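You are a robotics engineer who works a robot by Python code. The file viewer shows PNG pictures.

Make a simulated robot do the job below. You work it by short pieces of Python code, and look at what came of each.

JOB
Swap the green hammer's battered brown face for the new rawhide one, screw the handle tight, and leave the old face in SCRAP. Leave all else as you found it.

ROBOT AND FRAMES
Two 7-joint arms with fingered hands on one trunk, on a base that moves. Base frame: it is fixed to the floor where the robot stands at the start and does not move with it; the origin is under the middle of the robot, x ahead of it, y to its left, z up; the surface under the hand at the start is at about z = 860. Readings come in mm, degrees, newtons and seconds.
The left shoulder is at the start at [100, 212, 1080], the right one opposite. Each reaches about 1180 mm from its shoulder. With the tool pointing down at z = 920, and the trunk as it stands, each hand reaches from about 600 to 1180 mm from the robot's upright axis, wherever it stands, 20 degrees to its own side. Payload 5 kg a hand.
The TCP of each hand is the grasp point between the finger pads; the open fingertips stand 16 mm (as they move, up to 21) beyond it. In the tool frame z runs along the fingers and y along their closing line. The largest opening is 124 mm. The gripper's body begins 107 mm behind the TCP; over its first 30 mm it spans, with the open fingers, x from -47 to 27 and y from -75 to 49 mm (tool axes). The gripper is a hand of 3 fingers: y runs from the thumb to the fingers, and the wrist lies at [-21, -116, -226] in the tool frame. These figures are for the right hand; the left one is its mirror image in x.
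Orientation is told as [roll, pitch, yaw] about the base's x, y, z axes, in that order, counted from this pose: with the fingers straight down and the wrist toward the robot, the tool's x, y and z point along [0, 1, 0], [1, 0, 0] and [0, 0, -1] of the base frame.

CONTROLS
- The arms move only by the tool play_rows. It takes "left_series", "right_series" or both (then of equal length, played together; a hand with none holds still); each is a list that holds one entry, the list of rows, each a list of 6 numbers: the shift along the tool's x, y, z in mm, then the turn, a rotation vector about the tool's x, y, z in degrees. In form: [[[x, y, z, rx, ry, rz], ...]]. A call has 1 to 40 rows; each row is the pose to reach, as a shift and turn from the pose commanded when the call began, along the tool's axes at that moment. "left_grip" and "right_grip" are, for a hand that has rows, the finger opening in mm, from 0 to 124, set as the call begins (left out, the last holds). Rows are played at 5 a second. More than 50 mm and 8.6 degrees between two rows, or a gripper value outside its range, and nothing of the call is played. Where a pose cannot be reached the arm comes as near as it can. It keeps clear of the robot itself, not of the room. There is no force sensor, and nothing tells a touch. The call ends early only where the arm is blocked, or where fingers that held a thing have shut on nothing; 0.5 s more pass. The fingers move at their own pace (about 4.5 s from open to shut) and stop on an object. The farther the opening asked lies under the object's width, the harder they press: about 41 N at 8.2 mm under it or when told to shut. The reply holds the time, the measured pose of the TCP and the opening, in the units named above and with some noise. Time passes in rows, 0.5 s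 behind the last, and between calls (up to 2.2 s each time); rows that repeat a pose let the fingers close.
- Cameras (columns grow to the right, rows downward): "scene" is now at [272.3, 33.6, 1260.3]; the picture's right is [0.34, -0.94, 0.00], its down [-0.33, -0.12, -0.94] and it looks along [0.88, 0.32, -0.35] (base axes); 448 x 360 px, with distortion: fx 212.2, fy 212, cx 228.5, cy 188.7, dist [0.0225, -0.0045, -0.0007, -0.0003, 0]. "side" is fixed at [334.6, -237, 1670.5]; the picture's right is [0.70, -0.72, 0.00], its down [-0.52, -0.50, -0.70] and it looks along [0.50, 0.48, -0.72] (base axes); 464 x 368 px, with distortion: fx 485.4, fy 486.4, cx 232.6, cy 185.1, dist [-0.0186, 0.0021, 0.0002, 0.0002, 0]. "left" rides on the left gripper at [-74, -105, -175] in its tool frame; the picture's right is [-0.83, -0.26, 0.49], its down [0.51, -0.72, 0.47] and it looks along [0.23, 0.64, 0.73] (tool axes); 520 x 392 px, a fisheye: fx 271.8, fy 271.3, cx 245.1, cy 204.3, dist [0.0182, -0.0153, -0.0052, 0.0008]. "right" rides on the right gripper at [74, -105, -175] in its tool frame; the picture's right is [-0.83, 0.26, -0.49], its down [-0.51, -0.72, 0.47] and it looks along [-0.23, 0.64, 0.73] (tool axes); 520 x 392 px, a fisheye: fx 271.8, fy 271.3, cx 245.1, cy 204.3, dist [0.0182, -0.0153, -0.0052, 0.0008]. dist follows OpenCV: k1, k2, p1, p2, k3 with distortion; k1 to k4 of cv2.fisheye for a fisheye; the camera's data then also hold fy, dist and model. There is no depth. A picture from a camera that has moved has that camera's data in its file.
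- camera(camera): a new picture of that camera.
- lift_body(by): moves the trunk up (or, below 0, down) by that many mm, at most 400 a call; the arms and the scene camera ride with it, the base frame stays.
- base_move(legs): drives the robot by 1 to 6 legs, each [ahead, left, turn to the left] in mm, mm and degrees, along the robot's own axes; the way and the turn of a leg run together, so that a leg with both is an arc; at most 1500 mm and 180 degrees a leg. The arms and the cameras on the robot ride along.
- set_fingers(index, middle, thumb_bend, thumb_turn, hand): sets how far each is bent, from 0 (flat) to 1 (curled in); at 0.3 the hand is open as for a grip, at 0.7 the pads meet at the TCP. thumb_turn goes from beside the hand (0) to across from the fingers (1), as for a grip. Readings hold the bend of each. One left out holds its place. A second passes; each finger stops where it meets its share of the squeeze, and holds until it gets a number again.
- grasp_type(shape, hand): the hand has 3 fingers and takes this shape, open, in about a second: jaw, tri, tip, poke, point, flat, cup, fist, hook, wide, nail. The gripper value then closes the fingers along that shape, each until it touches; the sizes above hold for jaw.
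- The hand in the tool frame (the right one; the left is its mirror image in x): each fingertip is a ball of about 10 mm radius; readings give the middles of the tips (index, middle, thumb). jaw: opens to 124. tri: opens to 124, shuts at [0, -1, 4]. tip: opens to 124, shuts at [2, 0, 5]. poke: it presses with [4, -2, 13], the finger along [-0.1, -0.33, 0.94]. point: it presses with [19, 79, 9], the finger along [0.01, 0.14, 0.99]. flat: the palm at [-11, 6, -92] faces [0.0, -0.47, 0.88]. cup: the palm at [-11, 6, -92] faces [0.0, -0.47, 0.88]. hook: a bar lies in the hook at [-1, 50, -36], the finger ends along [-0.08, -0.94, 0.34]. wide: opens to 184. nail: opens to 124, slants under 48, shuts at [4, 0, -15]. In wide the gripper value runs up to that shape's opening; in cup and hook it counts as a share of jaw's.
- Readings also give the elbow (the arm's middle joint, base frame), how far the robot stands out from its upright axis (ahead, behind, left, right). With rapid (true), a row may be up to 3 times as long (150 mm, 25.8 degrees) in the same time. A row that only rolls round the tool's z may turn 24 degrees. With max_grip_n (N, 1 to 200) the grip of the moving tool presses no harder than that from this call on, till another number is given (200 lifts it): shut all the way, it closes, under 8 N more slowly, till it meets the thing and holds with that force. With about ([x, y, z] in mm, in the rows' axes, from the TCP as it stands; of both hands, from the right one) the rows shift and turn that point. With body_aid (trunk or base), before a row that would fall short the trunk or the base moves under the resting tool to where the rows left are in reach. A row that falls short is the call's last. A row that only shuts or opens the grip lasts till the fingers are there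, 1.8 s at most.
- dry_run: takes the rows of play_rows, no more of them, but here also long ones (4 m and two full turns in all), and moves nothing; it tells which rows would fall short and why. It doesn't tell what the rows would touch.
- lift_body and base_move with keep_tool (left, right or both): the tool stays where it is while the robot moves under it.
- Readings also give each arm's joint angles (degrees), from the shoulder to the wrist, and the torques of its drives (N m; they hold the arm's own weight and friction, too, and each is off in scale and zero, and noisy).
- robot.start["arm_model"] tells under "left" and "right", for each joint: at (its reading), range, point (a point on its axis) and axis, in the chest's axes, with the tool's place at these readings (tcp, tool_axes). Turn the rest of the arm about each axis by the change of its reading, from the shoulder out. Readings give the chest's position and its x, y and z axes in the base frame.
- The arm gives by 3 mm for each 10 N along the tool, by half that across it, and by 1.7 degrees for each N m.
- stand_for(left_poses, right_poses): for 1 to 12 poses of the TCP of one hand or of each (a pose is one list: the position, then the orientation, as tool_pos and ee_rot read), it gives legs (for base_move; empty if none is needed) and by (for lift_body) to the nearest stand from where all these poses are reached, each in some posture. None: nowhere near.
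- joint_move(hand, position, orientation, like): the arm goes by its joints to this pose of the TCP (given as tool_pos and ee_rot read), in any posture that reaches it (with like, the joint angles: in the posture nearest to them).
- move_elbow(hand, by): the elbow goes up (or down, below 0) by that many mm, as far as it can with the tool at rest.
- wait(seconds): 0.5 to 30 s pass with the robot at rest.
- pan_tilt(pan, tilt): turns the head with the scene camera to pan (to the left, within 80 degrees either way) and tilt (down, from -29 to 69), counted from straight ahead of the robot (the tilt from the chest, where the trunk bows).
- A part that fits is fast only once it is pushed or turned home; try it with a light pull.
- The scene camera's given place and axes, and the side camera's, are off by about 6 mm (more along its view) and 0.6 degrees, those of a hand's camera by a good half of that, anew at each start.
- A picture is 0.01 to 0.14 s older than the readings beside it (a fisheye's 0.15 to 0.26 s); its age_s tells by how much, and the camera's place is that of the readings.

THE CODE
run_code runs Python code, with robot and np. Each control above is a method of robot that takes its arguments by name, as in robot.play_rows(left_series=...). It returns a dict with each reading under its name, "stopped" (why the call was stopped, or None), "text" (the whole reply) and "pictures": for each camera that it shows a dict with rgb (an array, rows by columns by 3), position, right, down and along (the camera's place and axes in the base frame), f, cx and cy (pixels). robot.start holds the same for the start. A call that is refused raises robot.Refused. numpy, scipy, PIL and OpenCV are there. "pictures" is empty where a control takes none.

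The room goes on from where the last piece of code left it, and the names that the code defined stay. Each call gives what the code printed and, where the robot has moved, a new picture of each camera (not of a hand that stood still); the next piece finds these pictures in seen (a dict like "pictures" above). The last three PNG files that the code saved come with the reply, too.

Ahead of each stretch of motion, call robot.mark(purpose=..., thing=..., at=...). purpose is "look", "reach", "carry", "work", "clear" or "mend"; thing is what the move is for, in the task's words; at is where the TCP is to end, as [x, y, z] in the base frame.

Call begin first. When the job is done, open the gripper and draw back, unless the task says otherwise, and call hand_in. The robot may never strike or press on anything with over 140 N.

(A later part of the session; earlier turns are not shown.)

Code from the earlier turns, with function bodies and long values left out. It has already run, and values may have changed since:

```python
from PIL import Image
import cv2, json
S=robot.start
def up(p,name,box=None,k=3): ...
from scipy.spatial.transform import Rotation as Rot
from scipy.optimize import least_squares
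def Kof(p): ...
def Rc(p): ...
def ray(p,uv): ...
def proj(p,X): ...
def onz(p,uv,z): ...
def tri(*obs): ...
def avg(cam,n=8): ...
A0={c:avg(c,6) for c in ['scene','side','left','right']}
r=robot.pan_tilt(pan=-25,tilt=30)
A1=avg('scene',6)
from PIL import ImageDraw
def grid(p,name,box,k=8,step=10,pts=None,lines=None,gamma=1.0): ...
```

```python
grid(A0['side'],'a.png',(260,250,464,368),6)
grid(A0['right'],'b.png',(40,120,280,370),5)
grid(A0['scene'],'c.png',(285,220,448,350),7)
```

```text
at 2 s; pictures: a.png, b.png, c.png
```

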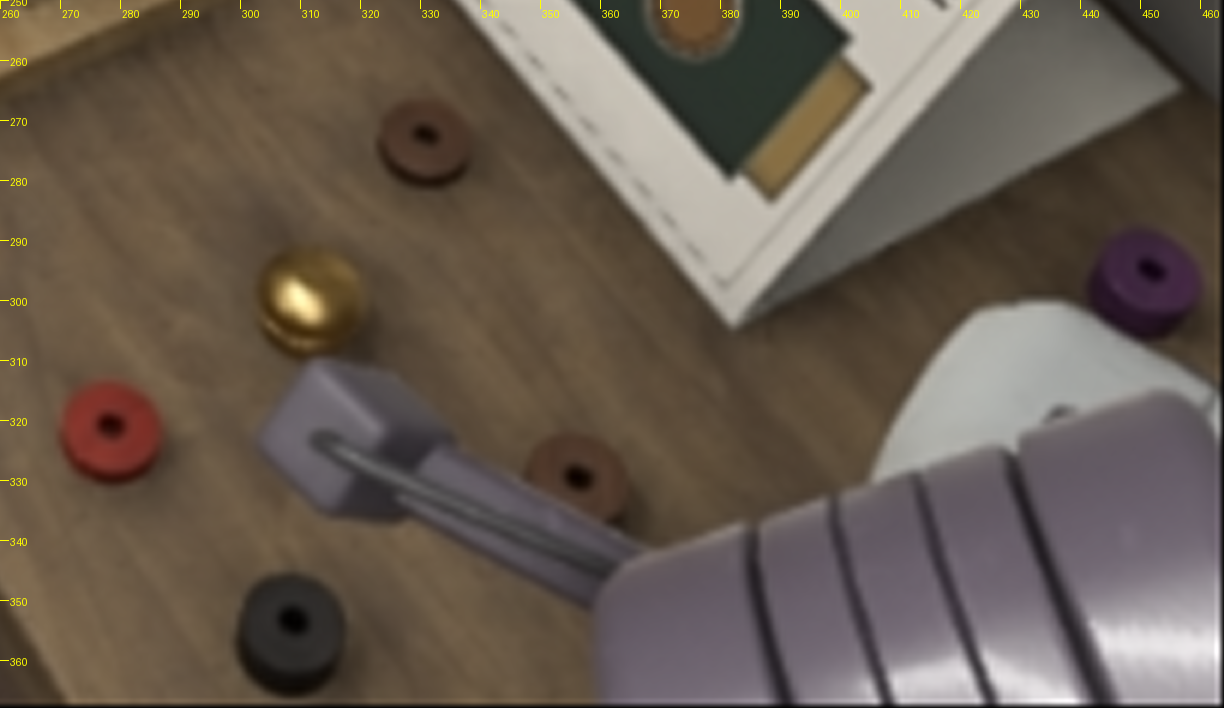

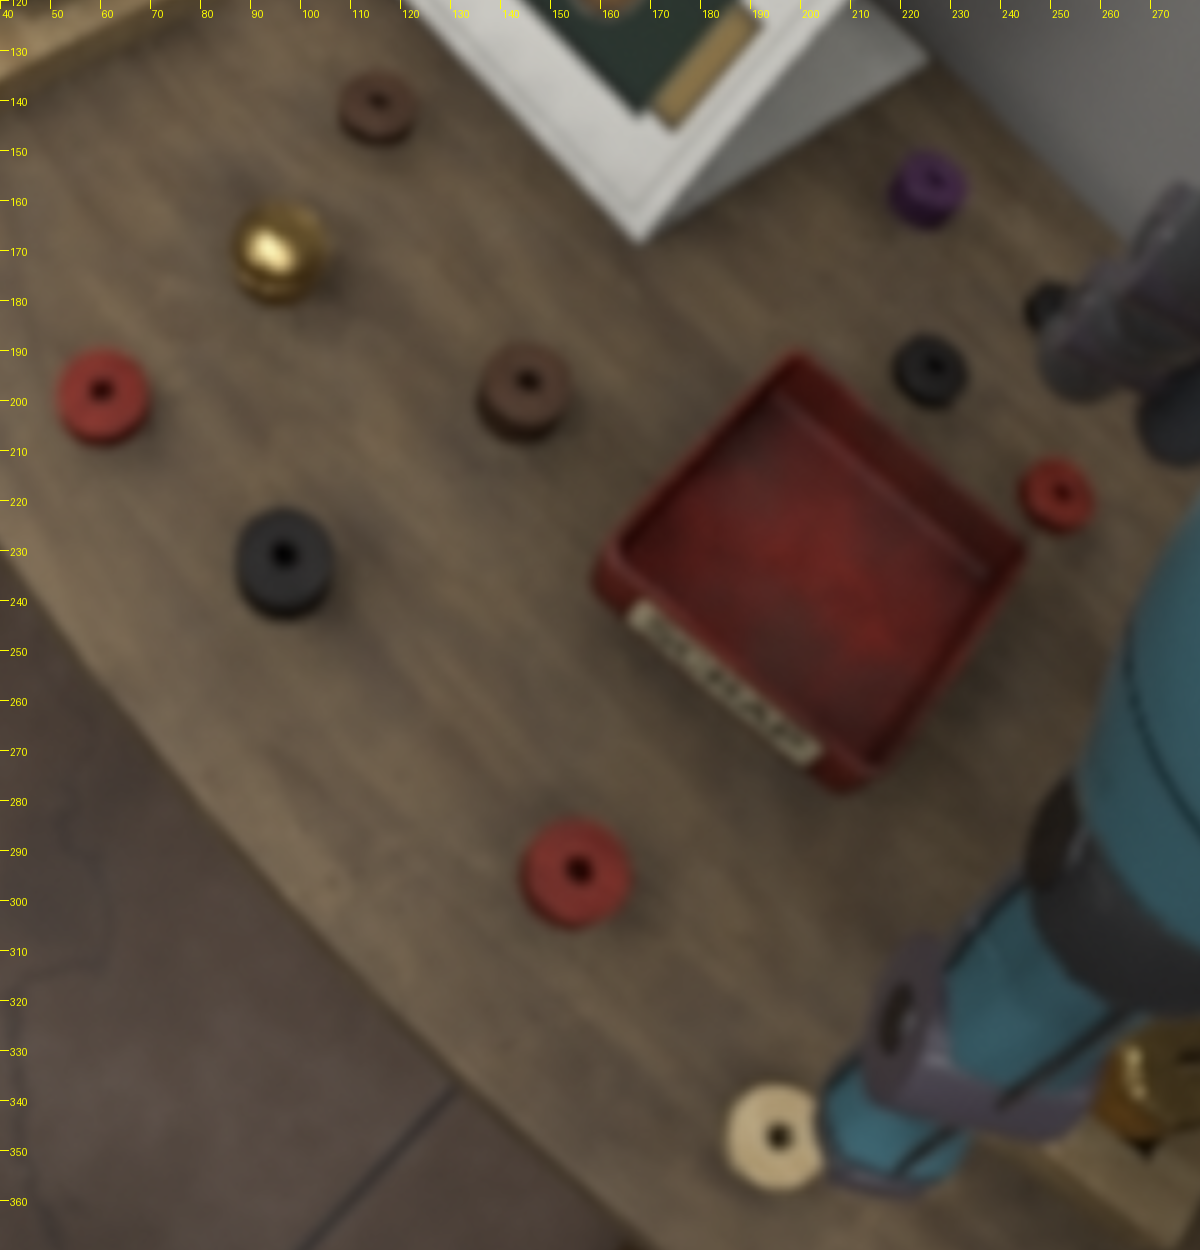

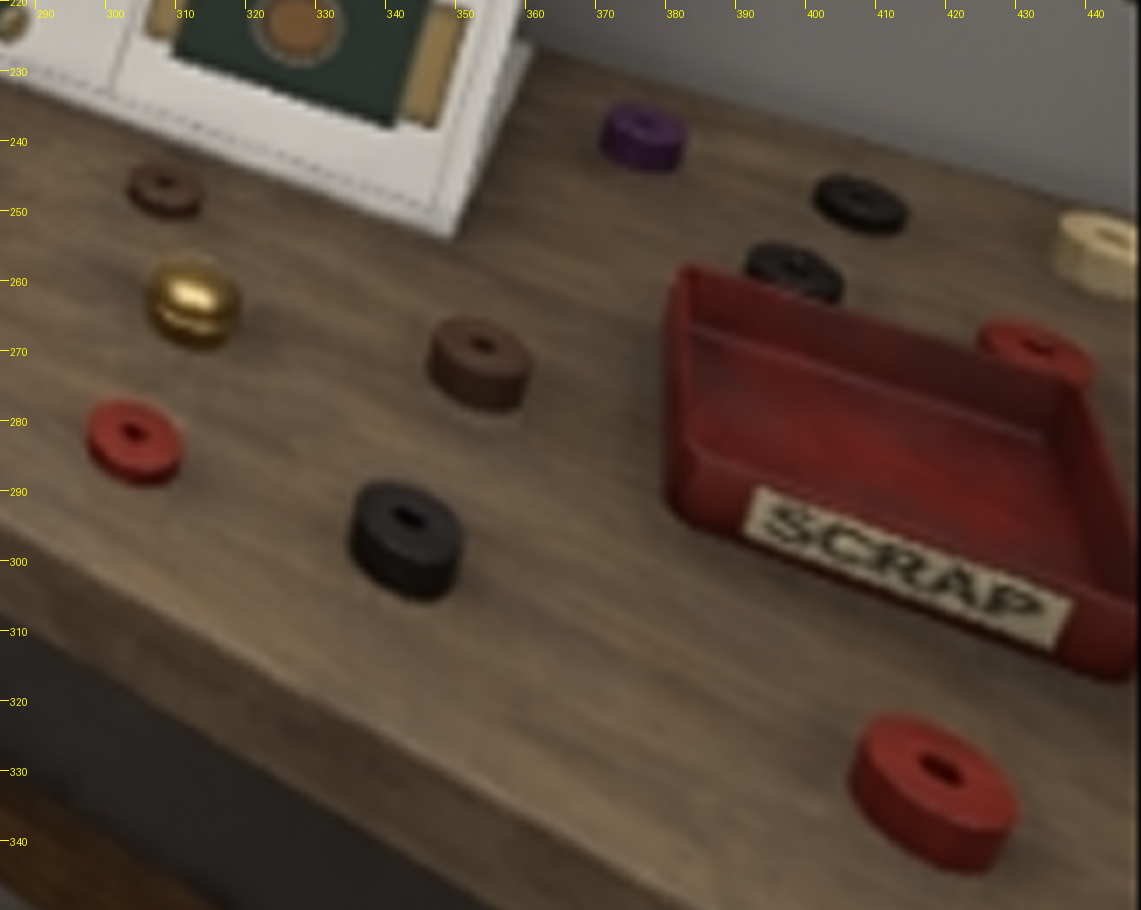

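```python
grid(A1,'a.png',(110,160,240,255),9)
grid(A0['right'],'b.png',(240,240,400,380),7)
grid(A0['side'],'c.png',(30,40,140,145),9)
```

```text
at 2 s; pictures: a.png, b.png, c.png
```

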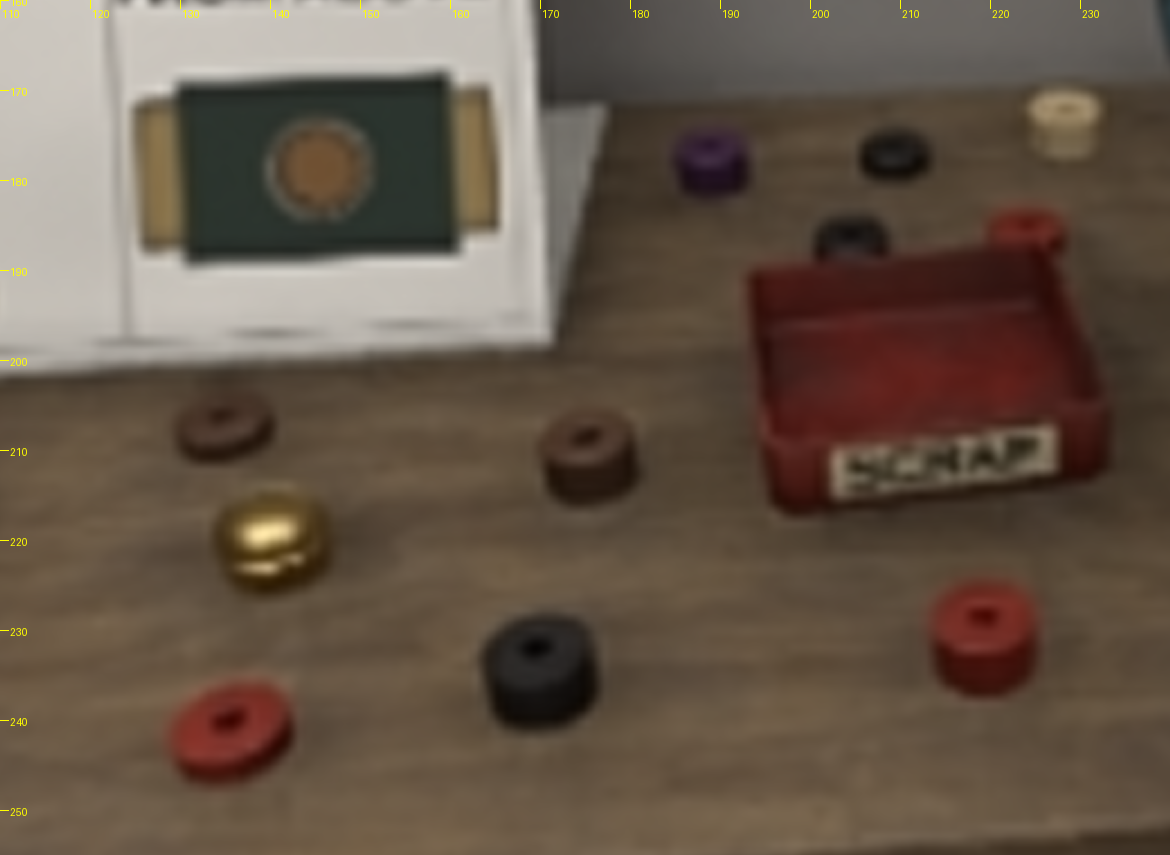

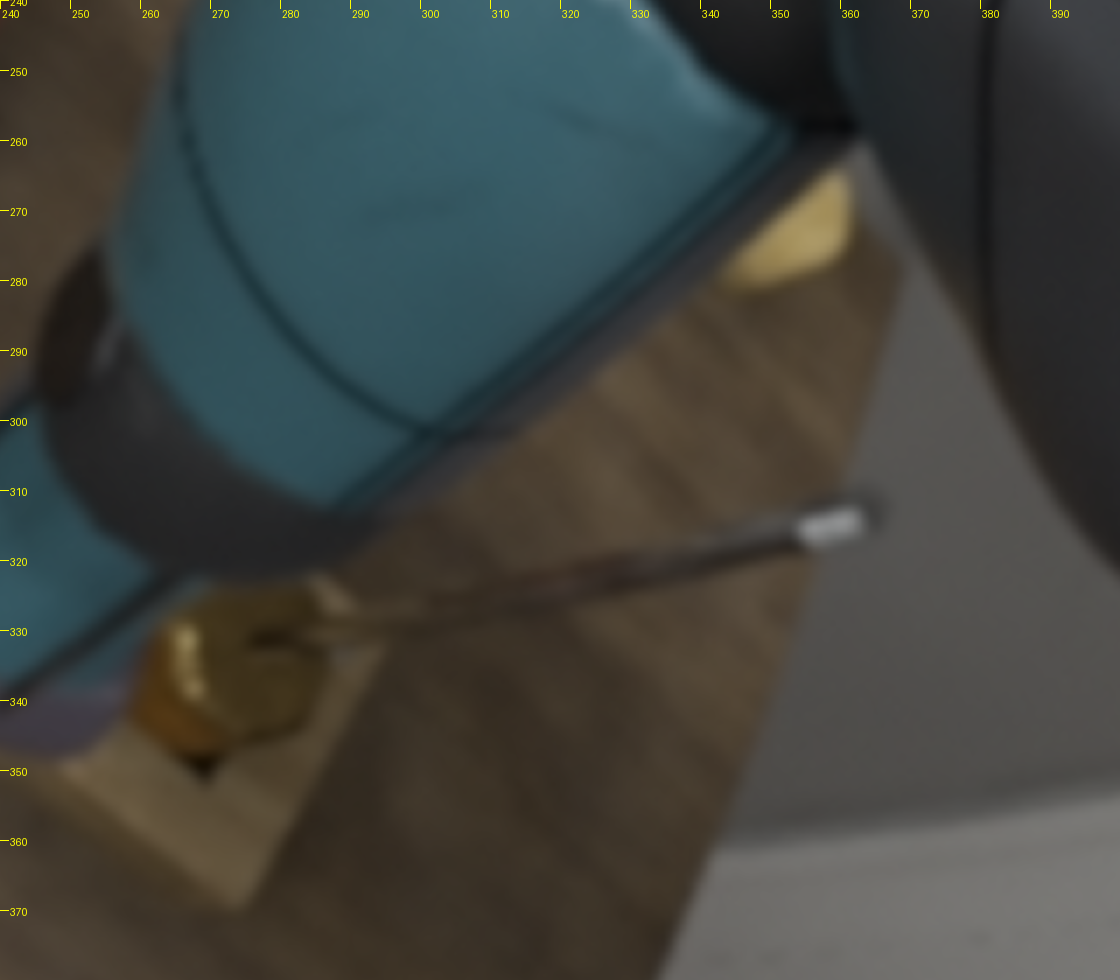

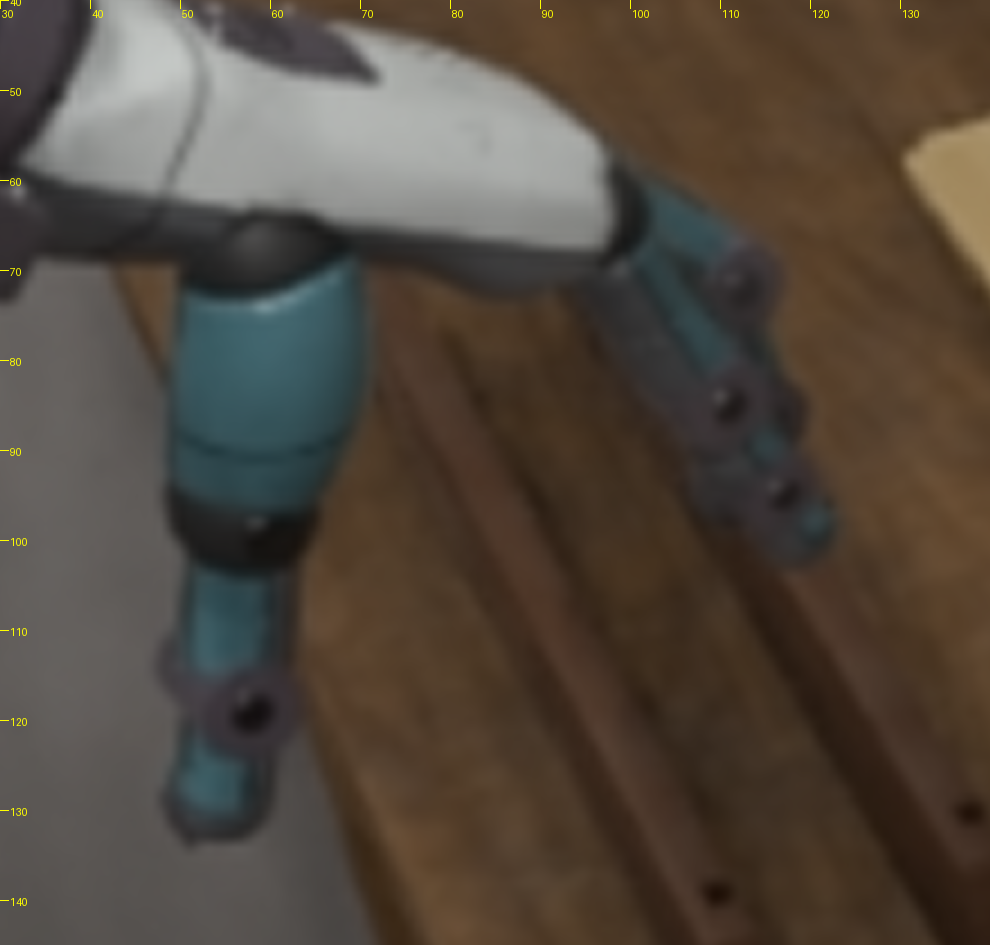

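```python
R0=np.array([[0,1,0],[1,0,0],[0,0,-1.]]).T
def Rof(rpy): return Rot.from_euler('xyz',rpy,degrees=True).as_matrix()@R0
def rpy(R): return Rot.from_matrix(R@R0.T).as_euler('xyz',degrees=True)
def tips(r,h): return np.array(r[h+'_tool_pos'])+np.array(r[h+'_fingertips'])@Rof(r[h+'_ee_rot']).T
V={'side':('side',A0['side']),'l0':('left',A0['left']),'r0':('right',A0['right']),'s0':('scene',A0['scene']),'s1':('scene',A1)}
OBS={'side':dict(NL=(215.0,215.7),NR=(249.3,267.0),FR=(300.8,243.7),sNL=(222,217),sNR=(251.8,260.7),sFR=(292.5,242.2),bNRo=(244.7,243.8),bFRo=(289.3,224.7),w1=(330.9,272.3),red1=(278.6,320.7),blk1=(308.7,353.3),w2=(356.3,329.4),pur=(451.8,294.8),shR=(382.2,304.7),shB=(457,265),shL=(267,166.3),Lth=(54,128),Lix=(117.8,97.7),top=(264.3,92),circ=(375.4,250.7)),
'l0':dict(FL=(397.7,115.8),NL=(422.5,165.3),NR=(495.6,143),sFL=(405.4,118.3),sNL=(425.7,157.8),sNR=(487.8,139.2),bNRo=(480.5,133),bNLo=(440,144.7),w1=(489,87.5)),
'r0':dict(NL=(.8,94.2),NR=(28.8,142),FR=(85.2,113.5),sNL=(7.6,94.8),sNR=(31.3,134.5),sFR=(76.6,112.1),bNRo=(24.2,116.2),bFRo=(73.5,92.5),w1=(115.6,140.3),red1=(60.2,197.9),blk1=(96.8,230.8),w2=(145.5,196.2),pur=(226.6,155.8),shR=(167.7,169),shB=(225.8,132),shL=(59.5,51),red2=(155.8,293.9),cr=(195.8,347.2),rodtop=(364,313.5)),
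's0':dict(NL=(219.3,236.2),NR=(260.8,256.2),FR=(280.7,236.6),sNL=(224,235.3),sNR=(260,251.5),sFR=(275.8,236.7),w1=(308.6,246),red1=(304.2,281.7),blk1=(343.4,293.9),w2=(354,269.2),pur=(377.2,237.2),shR=(349.6,254.1),red2=(419.3,329.6),shL=(232.3,211.3),top=(255,121.7),circ=(327.6,223.3)),
's1':dict(NL=(10.3,244.6),NR=(81.5,239.3),FR=(102.3,209.5),sNL=(19.2,240.2),sNR=(78.8,235.8),sFR=(96.4,211.6),bNRo=(63,229.7),bNLo=(24.5,233),w1=(134.7,206.2),red1=(135.4,239.9),blk1=(169.6,232),w2=(175.2,208.5),pur=(188.9,176.1),shR=(171.6,198.2),shB=(177.6,171.5),red2=(219.2,228.4),cr=(256.9,232.6),Rth=(245.6,164.2),Rix=(213.6,142.6),Rmi=(222.8,141.8),rodtop=(285.8,141.5),circ=(145.4,178.8))}
KNOWN={'Lth':tips(S,'left')[2],'Lix':tips(S,'left')[0],'Rth':tips(S,'right')[2],'Rix':tips(S,'right')[0],'Rmi':tips(S,'right')[1]}
CAMS=['scene','side','left','right']
COR={c:np.zeros(6) for c in CAMS}
def cor(p,c,v=None):
    v=COR[c] if v is None else v
    q=dict(p);R=Rc(p); u,_,vt=np.linalg.svd(R); R=u@vt
    q['position']=p['position']+R@v[:3]; R2=R@Rot.from_rotvec(np.radians(v[3:])).as_matrix()
    q['right'],q['down'],q['along']=R2.T; return q
PT={}
def bundle(show=True):
    names=sorted({n for v in OBS for n in OBS[v] if n in KNOWN or sum(n in OBS[w] for w in OBS)>1})
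    X0=[KNOWN[n] if n in KNOWN else tri(*[(cor(V[v][1],V[v][0]),OBS[v][n]) for v in OBS if n in OBS[v]])[0] for n in names]
    def f(x,rep=False):
        c={k:x[6*i:6*i+6] for i,k in enumerate(CAMS)};X=dict(zip(names,x[24:].reshape(-1,3)));res=[]
        for k in CAMS:
            s=1 if k in('scene','side') else .55
            res+=list(c[k]/(s*np.array([3.5,3.5,6,.4,.4,.4])))
        for v in OBS:
            p=cor(V[v][1],None,c[V[v][0]]); ns=[n for n in OBS[v] if n in X]
            e=proj(p,np.array([X[n] for n in ns]))-np.array([OBS[v][n] for n in ns]); res+=list(e.ravel()/.35)
            if rep: print(v,'rms %.2f'%np.sqrt((e**2).mean()),[(n,a) for n,a in zip(ns,e) if abs(a).max()>.8])
        for n in KNOWN:
            if n in X: res+=list((X[n]-KNOWN[n])/1.2)
        for grp in (['NL','NR','FR','FL'],['sNL','sNR','sFR','sFL'],['shR','shL']):
            z=np.array([X[n][2] for n in grp if n in X]); res+=list((z-z.mean())/(.5 if len(grp)>2 else 1.5))
        return np.array(res)
    s=least_squares(f,np.r_[np.concatenate([COR[c] for c in CAMS]),np.ravel(X0)],loss='soft_l1',f_scale=2)
    f(s.x,True)
    for i,k in enumerate(CAMS): COR[k]=s.x[6*i:6*i+6]; print(k,np.round(COR[k],2).tolist())
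    PT.update(zip(names,s.x[24:].reshape(-1,3)))
    if show:
        for n in names: print(n,PT[n],(PT[n]-KNOWN[n]) if n in KNOWN else '')
bundle()
```

```text
side rms 0.17 []
l0 rms 0.17 []
r0 rms 0.19 []
s0 rms 0.16 []
s1 rms 0.17 []
scene [-0.35, 6.75, 9.47, -0.49, -0.84, -0.4]
side [0.96, 2.27, 8.07, 0.09, -0.11, 0.06]
left [-0.34, -1.43, 3.78, 0.05, -0.11, -0.22]
right [0.11, 3.08, -1.21, -0.26, 0.23, -0.05]
FR [864.5  84.9 876.1] 
Lix [ 763.5  507.6 1075.3] [0.  0.6 0.8]
Lth [ 619.2  515.4 1076.5] [-0.3 -0.1 -0.3]
NL [795.6 263.7 876.5] 
NR [750.1 121.5 876.2] 
Rix [ 729.4 -207.  1072.2] [ 0.  -0.5  0.6]
Rmi [ 731.1 -231.5 1070.6] [0.2 0.3 0.3]
Rth [ 586.5 -216.4 1073.6] [-0.2 -0.3 -0.2]
bFRo [864.6 118.3 908.4] 
bNLo [793.3 227.8 902.4] 
bNRo [769.1 151.9 903. ] 
blk1 [690.9 -69.9 877. ] 
circ [921.  -44.  918.8] 
cr [ 607.9 -269.   869.8] 
pur [ 966.1 -191.2  876.3] 
red1 [705.6   8.9 869. ] 
red2 [ 652.7 -185.9  877.9] 
rodtop [ 662.9 -364.6 1074.1] 
sFR [855.5  98.8 877.5] 
sNL [803.2 249.9 877.4] 
sNR [764.2 128.3 877.4] 
shB [1046.7 -166.   863.9] 
shL [999.2 294.4 861.5] 
shR [ 868.  -106.7  861.1] 
top [ 831.   174.8 1216.9] 
w1 [855.2   2.4 868.8] 
w2 [ 783.9 -102.9  876.7]
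at 2 s; pictures: none, as the robot has not moved
```

```python
def C(v): return cor(V[v][1],V[v][0])
H=(PT['NL']+PT['FR'])/2; H[2]=0
a=PT['NL']-PT['NR'];a[2]=0;a/=np.linalg.norm(a); b=np.array([a[1],-a[0],0]); Z=np.array([0,0,1.])
print(H,a*100,np.degrees(np.arctan2(b[1],b[0])))
def W(u,v,z): return H+u*b+v*a+z*Z   # u away from robot, v to the left
def toW(X): d=np.array(X)-H; return np.array([d@b,d@a,d@Z]).T
def circle(c,ax,r,n=48):
    ax=np.array(ax,float);ax/=np.linalg.norm(ax);e=np.cross(ax,[.3,.5,.81]);e/=np.linalg.norm(e);g=np.cross(ax,e);t=np.linspace(0,2*np.pi,n)[:,None]
    return np.array(c)+r*(np.cos(t)*e+np.sin(t)*g)
def model(zc=912,Rh=31,Lh=46,Rf=26,Lf=60):
    L=[circle(W(0,s*Lh,zc),a,Rh) for s in(1,-1)]+[circle(W(0,s*Lf,zc),a,Rf) for s in(1,-1)]
    L+=[circle(W(0,0,z),Z,16) for z in (948,980)]
    return L
L=model()
grid(C('side'),'a.png',(205,170,315,280),10,lines=L,gamma=.7)
grid(C('l0'),'b.png',(390,70,500,180),10,lines=L,gamma=.7)
grid(C('s1'),'c.png',(0,165,120,260),10,lines=L,gamma=.7)
for n in PT: print(n,toW(PT[n]))
```

```text
[830.1 174.3   0. ] [30.5 95.2  0. ] -17.740277934492344
FR [ 60.1 -74.6 876.1]
Lix [-164.9  297.2 1075.3]
Lth [-304.7  260.6 1076.5]
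NL [-60.1  74.6 876.5]
NR [-60.1 -74.6 876.2]
Rix [  20.3 -393.8 1072.2]
Rmi [  29.4 -416.7 1070.6]
Rth [-113.  -446.3 1073.6]
bFRo [ 50.  -42.8 908.4]
bNLo [-51.3  39.7 902.4]
bNRo [-51.3 -39.9 903. ]
blk1 [ -58.1 -275.   877. ]
circ [ 153.2 -180.2  918.8]
cr [ -76.5 -489.9  869.8]
pur [ 240.9 -306.6  876.3]
red1 [ -68.1 -195.5  869. ]
red2 [ -59.2 -397.1  877.9]
rodtop [   5.  -564.2 1074.1]
sFR [ 47.2 -64.2 877.5]
sNL [-48.6  63.8 877.4]
sNR [-48.7 -63.9 877.4]
shB [ 310.  -258.1  863.9]
shL [124.5 165.9 861.5]
shR [ 121.7 -256.1  861.1]
top [   0.8    0.7 1216.9]
w1 [  76.3 -156.   868.8]
w2 [  40.5 -278.1  876.7]
at 2 s; pictures: a.png, b.png, c.png
```

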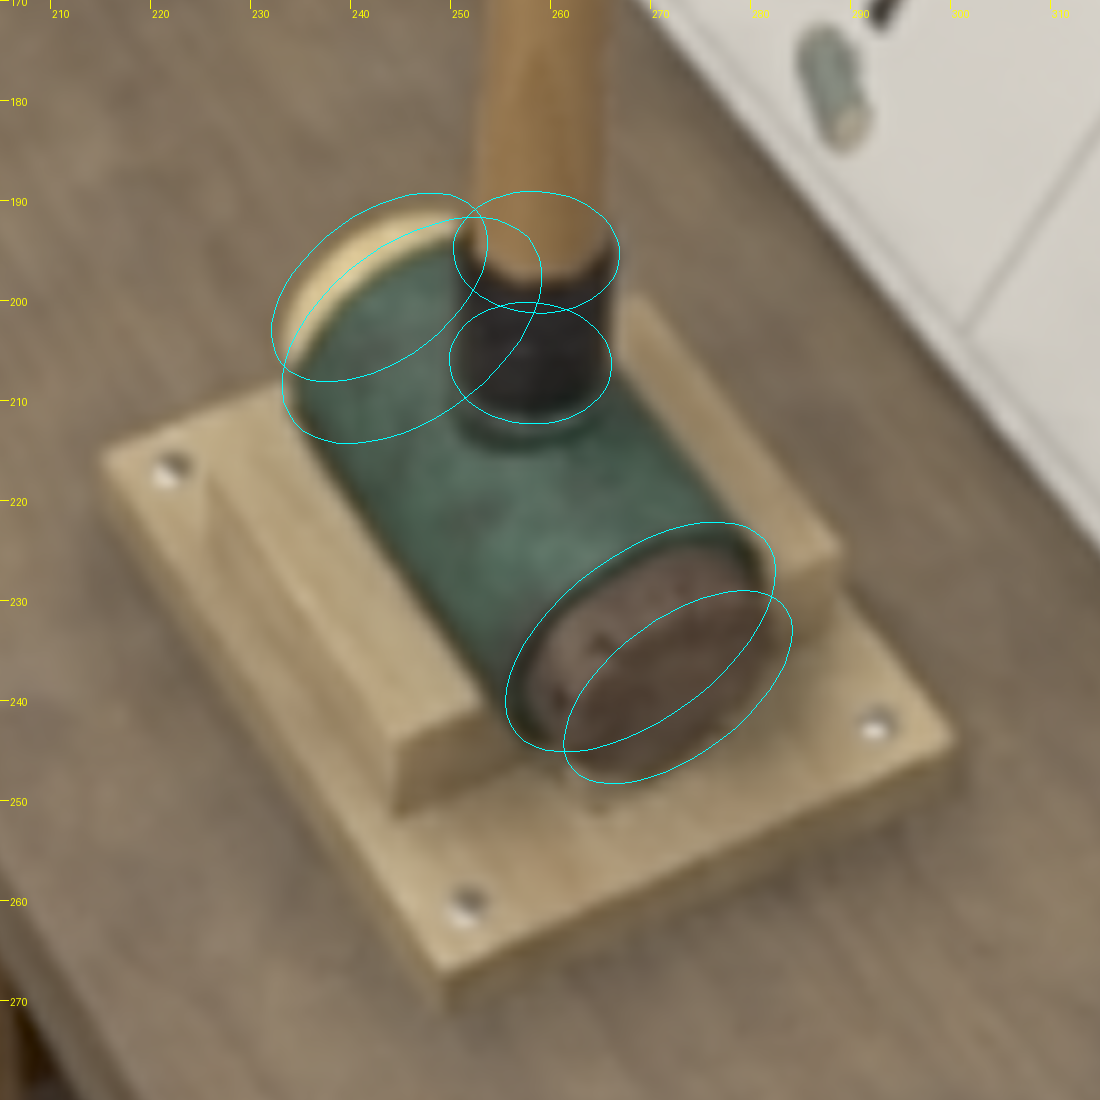

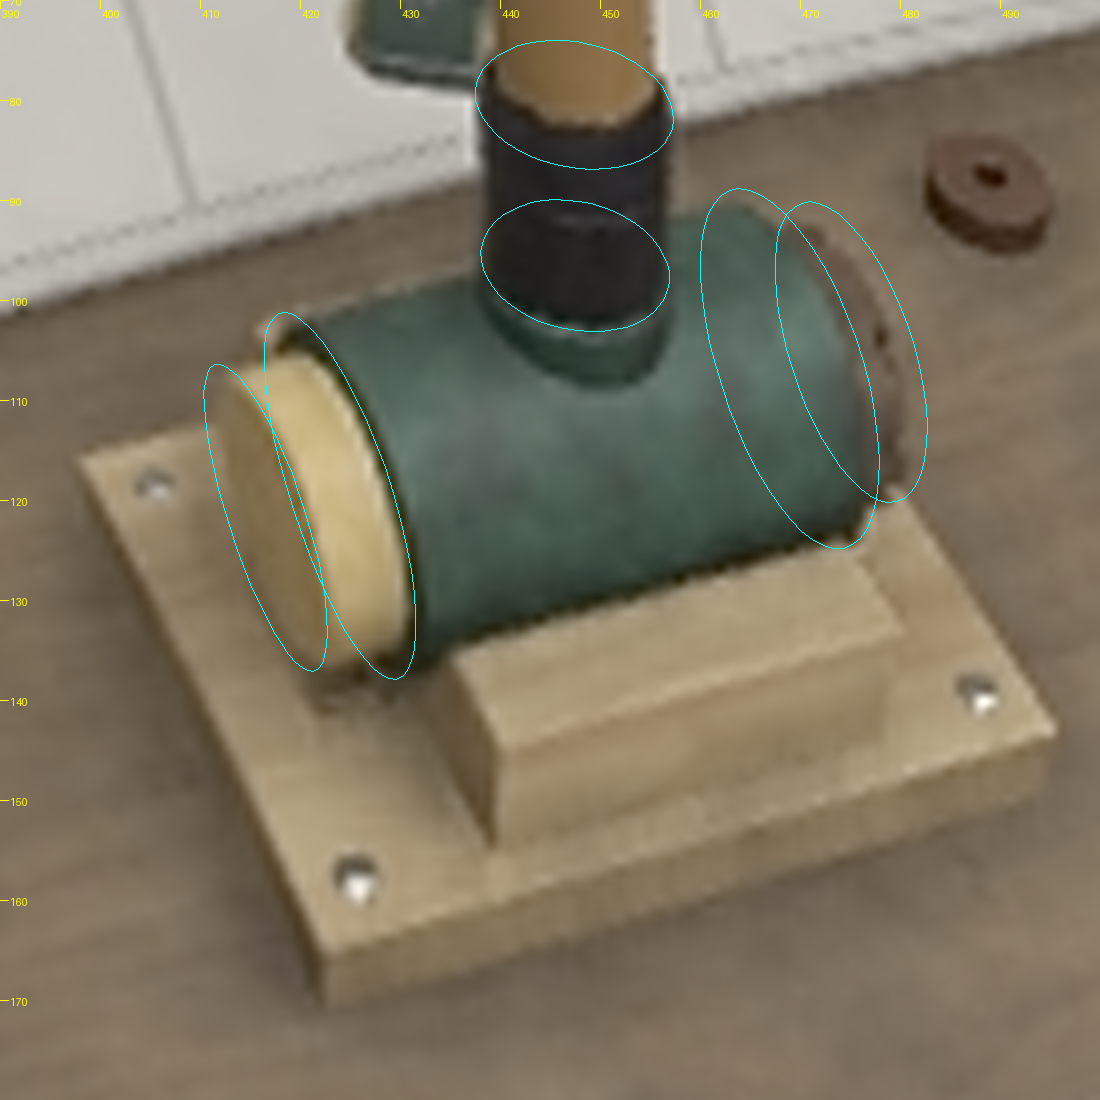

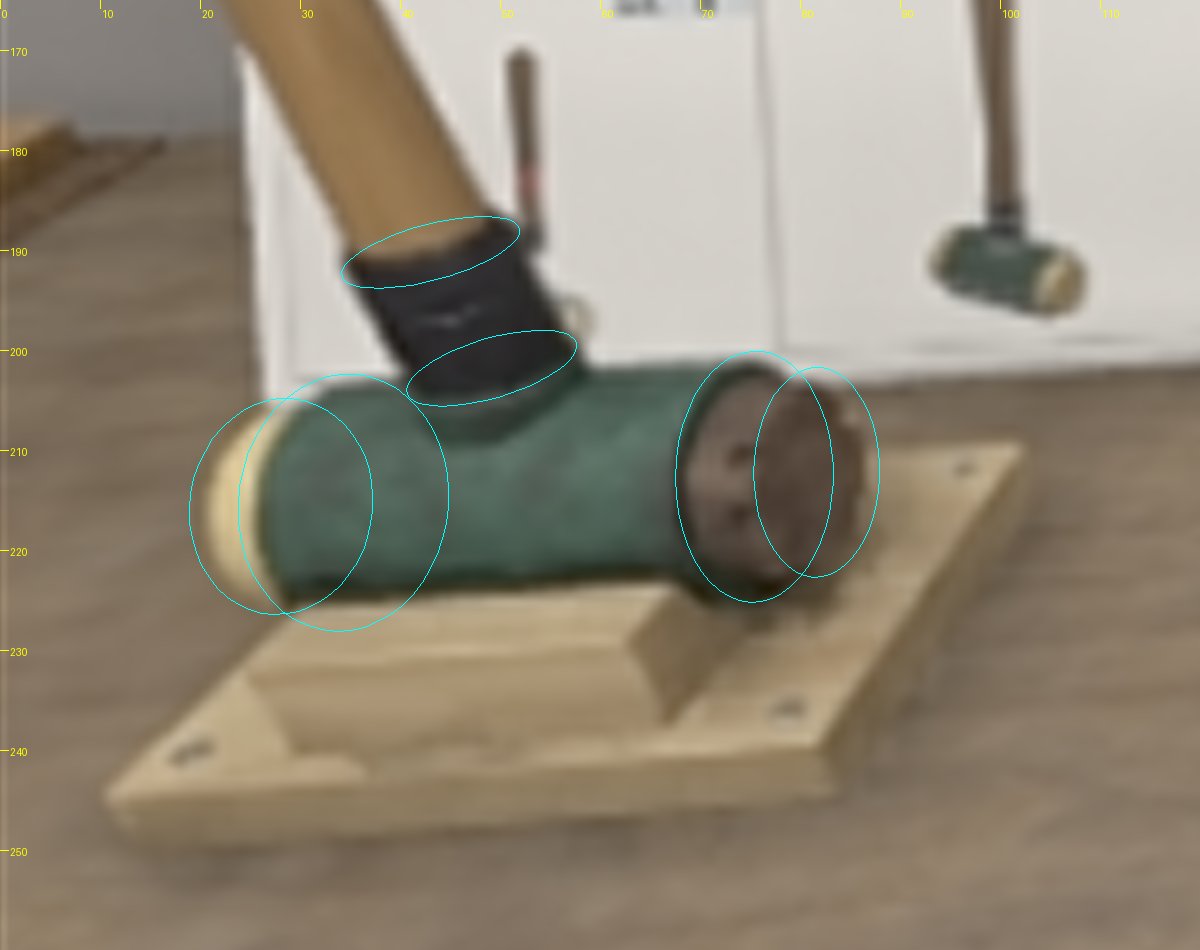

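```python
L=model(910,30,45,25,58)
grid(C('l0'),'a.png',(390,70,500,180),10,lines=L,gamma=.7)
# handle widths
def prof(v,z,c0=None,span=30):
    p=C(v);c=W(0,0,z) if c0 is None else np.array(c0);d=c-p['position'];n=np.cross(d,Z);n/=np.linalg.norm(n)
    s=np.arange(-span,span,.1);u=proj(p,c+s[:,None]*n).astype(np.float32)
    im=cv2.remap(p.get('rgbf',p['rgb']).astype(np.float32),u[:,0][None],u[:,1][None],cv2.INTER_CUBIC)[0]
    from scipy.ndimage import gaussian_filter1d
    g=np.linalg.norm(gaussian_filter1d(im,4,axis=0,order=1),axis=1)
    m1=(s<-7)&(s>-22);m2=(s>7)&(s<22)
    e1=s[m1][g[m1].argmax()];e2=s[m2][g[m2].argmax()]
    return round(e2-e1,1),round((e1+e2)/2,1)
for z in range(965,1216,20):
    print(z,[(v,prof(v,z)) for v in (['side','s0']+(['l0','r0'] if z<1090 else []))])
s1=C('s1');r0=C('r0')
F=onz(s1,(283.8,164.2),897); print('face top',F,toW(F))
F=onz(s1,(282.5,175.5),861); print('face bottom near',F,toW(F))
for n,uv,z in [('tbl far right',(300,166.5),861),('tbl near right',(370.5,241.5),861),('tbl near',(100,271),861),('pattern base',(258.8,171),885),('trayFL',(193,190),890),('trayFR',(227,187.5),890),('trayNR',(233,205),890),('trayNL',(194.5,208.5),890)]:
    X=onz(s1,uv,z);print(n,X,toW(X))
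for n,uv,z in [('trayFL',(200,190),890),('trayFR',(245,229),890),('trayNR',(212,277),890),('trayNL',(160,231),890),('tblFR',(369,277),861)]:
    X=onz(r0,uv,z);print(n,X,toW(X))
sd=C('side')
for n,uv,z in [('tblNL',(149,161),861),('tblFL',(298,108.5),861)]:
    X=onz(sd,uv,z);print(n,X,toW(X))
X=tri((sd,(334.5,54.5)),(s1,(20,104)))[0];print('sheet TL',X,toW(X))
X=tri((r0,(285,42)),(s1,(166,103)))[0];print('sheet TR',X,toW(X))
F=onz(s1,(283.8,164.2),897);F[2]=0
LF=[circle(F+Z*z,Z,25) for z in (861,897)]
grid(s1,'b.png',(240,105,320,200),11,lines=LF)
grid(r0,'c.png',(320,240,390,300),11,lines=LF)
```

```text
965 [('side', (np.float64(29.8), np.float64(0.3))), ('s0', (np.float64(30.9), np.float64(-0.2))), ('l0', (np.float64(31.2), np.float64(0.0))), ('r0', (np.float64(30.6), np.float64(-0.3)))]
985 [('side', (np.float64(30.4), np.float64(-0.2))), ('s0', (np.float64(27.9), np.float64(-0.2))), ('l0', (np.float64(29.1), np.float64(0.3))), ('r0', (np.float64(26.5), np.float64(2.1)))]
1005 [('side', (np.float64(24.7), np.float64(-0.3))), ('s0', (np.float64(24.0), np.float64(-0.2))), ('l0', (np.float64(31.6), np.float64(-3.7))), ('r0', (np.float64(24.0), np.float64(0.2)))]
1025 [('side', (np.float64(23.0), np.float64(-0.4))), ('s0', (np.float64(25.3), np.float64(1.0))), ('l0', (np.float64(30.5), np.float64(3.3))), ('r0', (np.float64(23.3), np.float64(0.2)))]
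1045 [('side', (np.float64(30.3), np.float64(3.5))), ('s0', (np.float64(23.6), np.float64(-0.1))), ('l0', (np.float64(25.2), np.float64(1.0))), ('r0', (np.float64(21.6), np.float64(0.3)))]
1065 [('side', (np.float64(25.5), np.float64(1.2))), ('s0', (np.float64(24.2), np.float64(-0.3))), ('l0', (np.float64(24.3), np.float64(-0.0))), ('r0', (np.float64(24.9), np.float64(0.1)))]
1085 [('side', (np.float64(33.6), np.float64(4.8))), ('s0', (np.float64(24.4), np.float64(-0.7))), ('l0', (np.float64(31.8), np.float64(2.6))), ('r0', (np.float64(30.0), np.float64(2.2)))]
1105 [('side', (np.float64(32.8), np.float64(4.0))), ('s0', (np.float64(29.9), np.float64(2.4)))]
1125 [('side', (np.float64(22.1), np.float64(-2.0))), ('s0', (np.float64(28.5), np.float64(-0.1)))]
1145 [('side', (np.float64(26.7), np.float64(-0.2))), ('s0', (np.float64(28.8), np.float64(-0.7)))]
1165 [('side', (np.float64(21.5), np.float64(-3.7))), ('s0', (np.float64(30.8), np.float64(-0.4)))]
1185 [('side', (np.float64(31.0), np.float64(1.0))), ('s0', (np.float64(31.7), np.float64(-0.4)))]
1205 [('side', (np.float64(31.4), np.float64(1.7))), ('s0', (np.float64(30.7), np.float64(-0.2)))]
face top [ 874.5 -543.8  897. ] [ 261.1 -670.4  897. ]
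face bottom near [ 853.7 -528.1  861. ] [ 236.6 -661.8  861. ]
tbl far right [ 892.  -644.5  861. ] [ 308.5 -761.   861. ]
tbl near right [ 478.6 -508.   861. ] [-126.8 -756.9  861. ]
tbl near [649.1  81.6 861. ] [-144.1 -143.5  861. ]
pattern base [ 883.2 -438.3  885. ] [ 237.3 -567.3  885. ]
trayFL [ 840.7 -172.5  890. ] [ 115.8 -327.1  890. ]
trayFR [ 811.3 -276.5  890. ] [ 119.5 -435.1  890. ]
trayNR [ 714.7 -252.6  890. ] [  20.2 -441.8  890. ]
trayNL [ 742.7 -149.   890. ] [  15.3 -334.6  890. ]
trayFL [ 841.7 -175.   890. ] [ 117.5 -329.1  890. ]
trayFR [ 819.  -274.3  890. ] [ 126.1 -430.7  890. ]
trayNR [ 711.2 -249.3  890. ] [  15.9 -439.7  890. ]
trayNL [ 736.6 -150.2  890. ] [   9.8 -337.5  890. ]
tblFR [ 901.2 -645.8  861. ] [ 317.7 -759.4  861. ]
tblNL [815.1 512.5 861. ] [-117.3  317.6  861. ]
tblFL [1230.1  384.2  861. ] [317.1 321.8 861. ]
sheet TL [1137.1  243.8 1124.5] [ 271.3  159.7 1124.5]
sheet TR [1008.7 -153.7 1123.7] [ 270.  -258.  1123.7]
at 2 s; pictures: a.png, b.png, c.png
```

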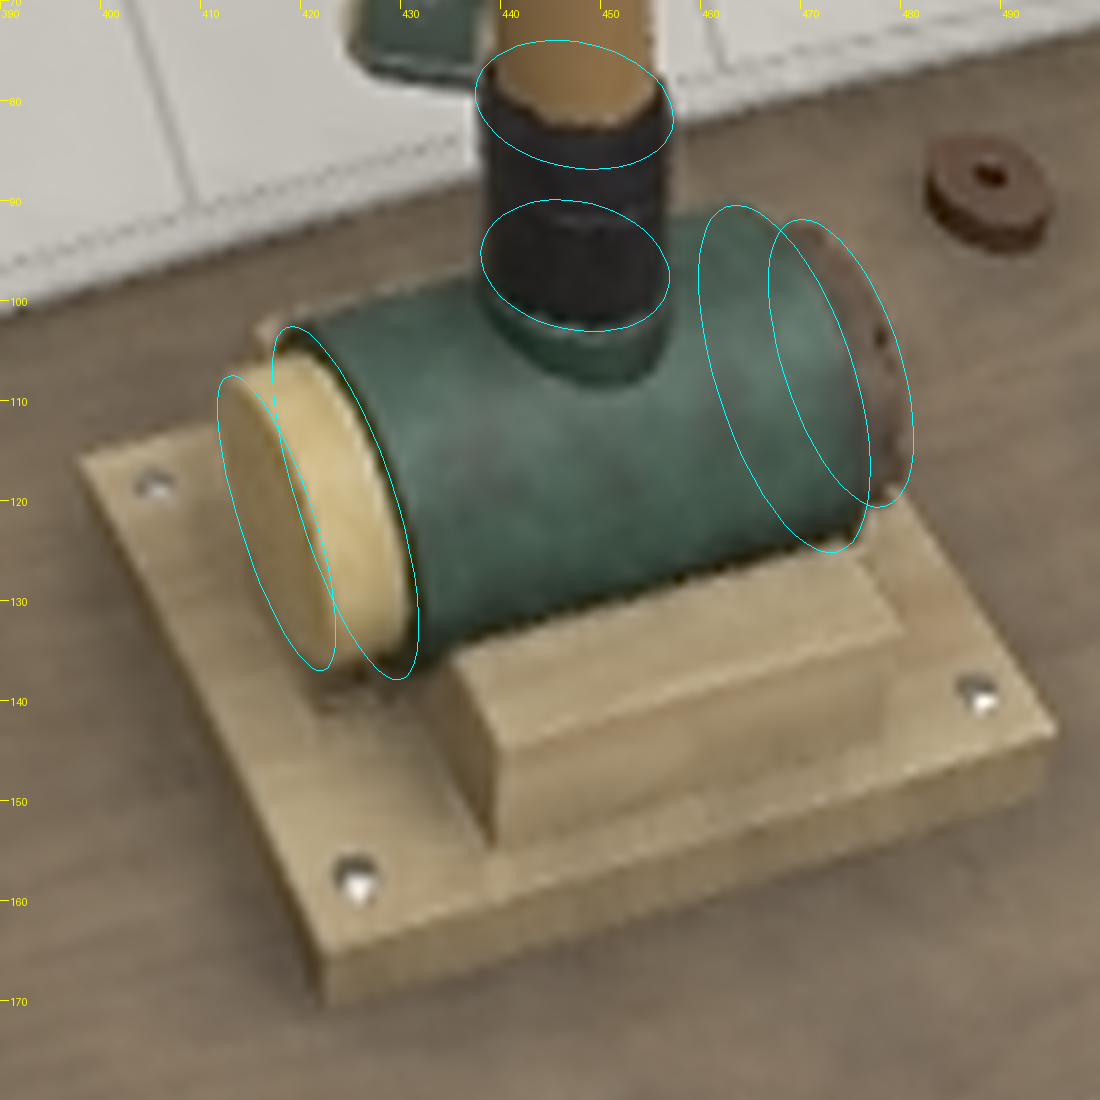

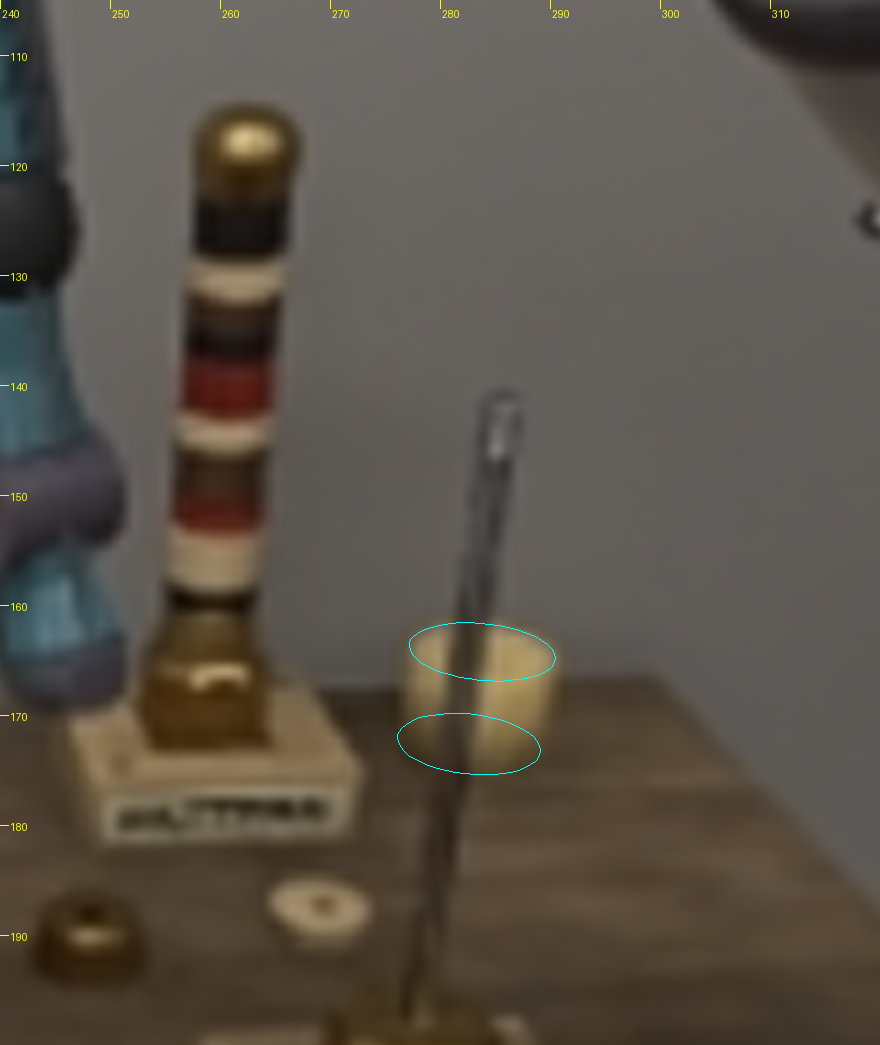

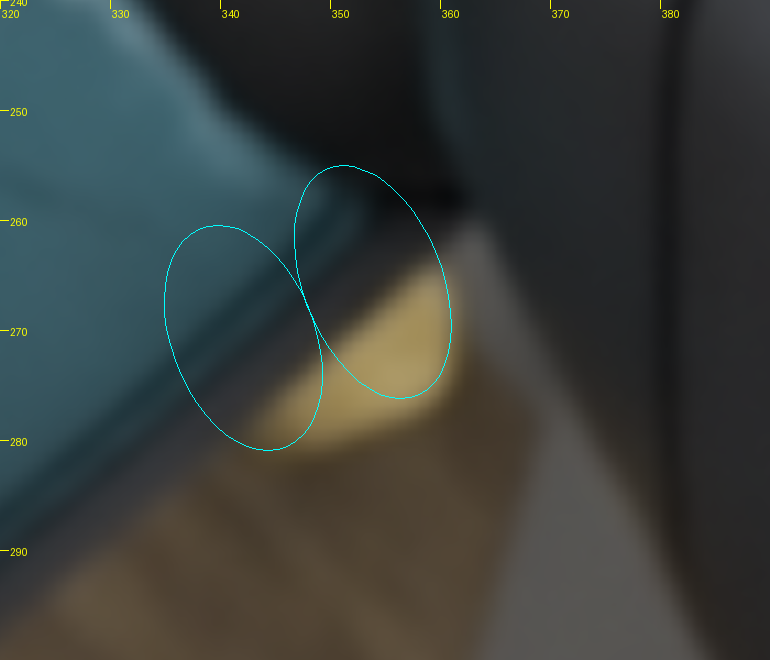

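```python
AM=S['arm_model']
def fk(h,q,ch,full=False):
    m=AM[h];R=np.eye(3);t=np.zeros(3);pts=[]
    for i in range(7):
        p=np.array(m['point'][i]);ax=np.array(m['axis'][i]);ax=ax/np.linalg.norm(ax)
        pts.append(R@p+t)
        Ri=cv2.Rodrigues(ax*np.radians(q[i]-m['at'][i]))[0]
        t=R@(p-Ri@p)+t;R=R@Ri
    cp,cR=ch
    pos=cp+cR@(R@np.array(m['tcp'])+t);Rt=cR@R@np.array(m['tool_axes']).T
    if full: return pos,Rt,[cp+cR@p for p in pts]
    return pos,Rt
def chest(r): return np.array(r['chest position']),np.array(r['chest axes']).T
def ik(h,pos,R,ch,q0,w=0.02,marg=3):
    rg=np.array(AM[h]['range']);lo=rg[:,0]+marg;hi=rg[:,1]-marg;q0=np.clip(q0,lo+.01,hi-.01)
    def f(q):
        p,Rt=fk(h,q,ch);return np.r_[p-pos,300*cv2.Rodrigues(R.T@Rt)[0].ravel(),w*(q-q0)]
    s=least_squares(f,q0,bounds=(lo,hi),max_nfev=60);return s.x,np.linalg.norm(s.fun[:6])
ch=chest(r)
print(fk('left',r['left_joint angles'],ch,True))
for yaws in ([-150,-90,-30,30,90],[-180,-120,-60,0,60,120],[-120,-60,0,60],[-90,-45,0,45,90]):
    x=robot.stand_for(left_poses=[[830,174,1195,0,0,y] for y in yaws]);print(yaws,x['text'])
rng=np.random.default_rng(0)
for yaw in range(-180,180,30):
    best=None
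    for k in range(4):
        q0=np.array(r['left_joint angles']) if k==0 else rng.uniform(*np.array(AM['left']['range']).T)
        q,e=ik('left',W(0,0,1195),Rof([0,0,yaw]),ch,q0)
        if e<1: best=q;break
    print(yaw,k,best, None if best is None else fk('left',best,ch,True)[2][3])
```

```text
(array([ 689.6,  516.4, 1080.6]), array([[ 0.,  1.,  0.],
       [ 1., -0., -0.],
       [-0.,  0., -1.]]), [array([  99. ,  128. , 1080.7]), array([  99. ,  211.8, 1080.7]), array([ 146.7,  342.5, 1045.5]), array([284.1, 644.6, 988.1]), array([ 389.1,  631.4, 1088.3]), array([ 573.6,  537.8, 1306.1]), array([ 606.7,  537.8, 1262.1])])
[-150, -90, -30, 30, 90] legs: [[150.0, 0.0, 0.0]]
by: 100.0
[-180, -120, -60, 0, 60, 120] legs: [[150.0, 0.0, 0.0]]
by: 100.0
[-120, -60, 0, 60] legs: [[150.0, 0.0, 0.0]]
by: 0.0
[-90, -45, 0, 45, 90] legs: [[75.0, 0.0, 0.0]]
by: 100.0
-180 3 None None
-150 3 None None
-120 0 [ 149.1   25.   -89.5   45.1  137.8 -112.   -83. ] [ 513.   381.5 1253.8]
-90 0 [ 128.8   25.7  -40.3   61.    97.7 -112.   -44.9] [ 538.6  398.5 1126. ]
-60 0 [ 121.3   25.   -27.8   75.    76.9 -110.   -17.6] [ 540.7  398.8 1072.6]
-30 0 [ 120.8   27.9  -31.8   85.1   64.1 -108.     9.9] [ 531.4  419.3 1068.1]
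0 0 [ 124.9   30.   -41.6   89.8   54.2 -112.    38.2] [ 525.7  430.5 1095.6]
30 0 [ 142.3   34.   -70.6   88.2   63.3 -112.    72.2] [ 495.6  451.2 1205.4]
60 0 [ 160.5   28.1 -100.6   80.6   81.7 -112.   101.6] [ 465.9  406.4 1320.9]
90 3 None None
120 3 None None
150 3 None None
at 2 s; pictures: scene, side
```

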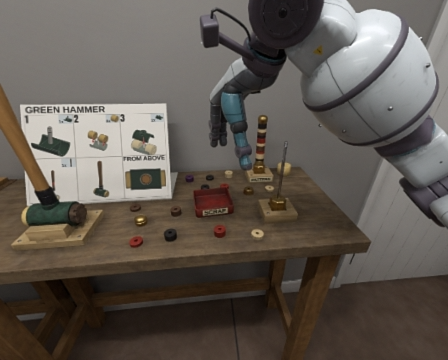

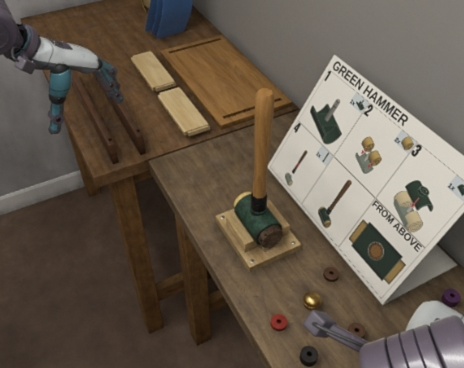

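```python
def Rz(d): return Rot.from_euler('z',d,degrees=True).as_matrix()
def Ry(d): return Rot.from_euler('y',d,degrees=True).as_matrix()
def Rx(d): return Rot.from_euler('x',d,degrees=True).as_matrix()
YB=np.degrees(np.arctan2(b[1],b[0]))
def Rtilt(yaw,phi): return Rof([0,0,yaw])@Ry(phi)   # phi>0: tool z leans toward the level tool x
print(Rtilt(YB,45)[:,2],a)
def sweep(chh,z=1195):
    out=[]
    qs,e=ik('left',W(0,0,z),Rof([0,0,-30]),chh,np.array(S['left_joint angles']))
    for sg in(-1,1):
        q=qs;y=-30
        while abs(y)<260:
            q2,e=ik('left',W(0,0,z),Rof([0,0,y+10*sg]),chh,q)
            if e>1 or abs(q2-q).max()>25:break
            q=q2;y+=10*sg
        out.append((y,q.round(),fk('left',q,chh,True)[2][3].round()))
    return out
for cx in (30,110,200):
  for dz,bow in((150,25),(280,10)):
    chh=(np.array([cx,0,1092+dz]),Ry(bow))
    print(cx,dz,bow,sweep(chh))
```

```text
[ 0.2  0.7 -0.7] [0.3 1.  0. ]
30 150 25 [(-130, array([ 128.,   21.,  -92.,   38.,  132., -112., -101.]), array([ 497.,  347., 1334.])), (120, array([ 147.,    7., -138.,   53.,  121., -112.,  145.]), array([ 468.,  246., 1462.]))]
30 280 10 [(-160, array([ 114.,   12., -128.,   36.,  149., -112., -141.]), array([ 515.,  287., 1459.])), (140, array([ 120.,    9., -133.,   49.,  124., -112.,  167.]), array([ 507.,  259., 1505.]))]
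110 150 25 [(-170, array([ 148.,   17., -137.,   57.,  157., -112., -144.]), array([ 534.,  326., 1462.])), (140, array([ 154.,   10., -143.,   66.,  138., -111.,  169.]), array([ 516.,  276., 1508.]))]
110 280 10 [(-200, array([ 120.,   21., -122.,   66.,  128., -112., -162.]), array([ 567.,  352., 1506.])), (130, array([ 130.,   14., -138.,   75.,  126., -102.,  169.]), array([ 548.,  305., 1583.]))]
200 150 25 [(-210, array([ 155.,   22., -131.,   83.,  138., -112., -167.]), array([ 580.,  369., 1506.])), (130, array([ 164.,   15., -143.,   88.,  136., -103.,  169.]), array([ 547.,  313., 1568.]))]
200 280 10 [(-220, array([ 122.,   29., -115.,   90.,  119., -112., -165.]), array([ 628.,  416., 1514.])), (120, array([ 141.,   16., -144.,   96.,  126.,  -91.,  169.]), array([ 592.,  319., 1652.]))]
at 2 s; pictures: none, as the robot has not moved
```

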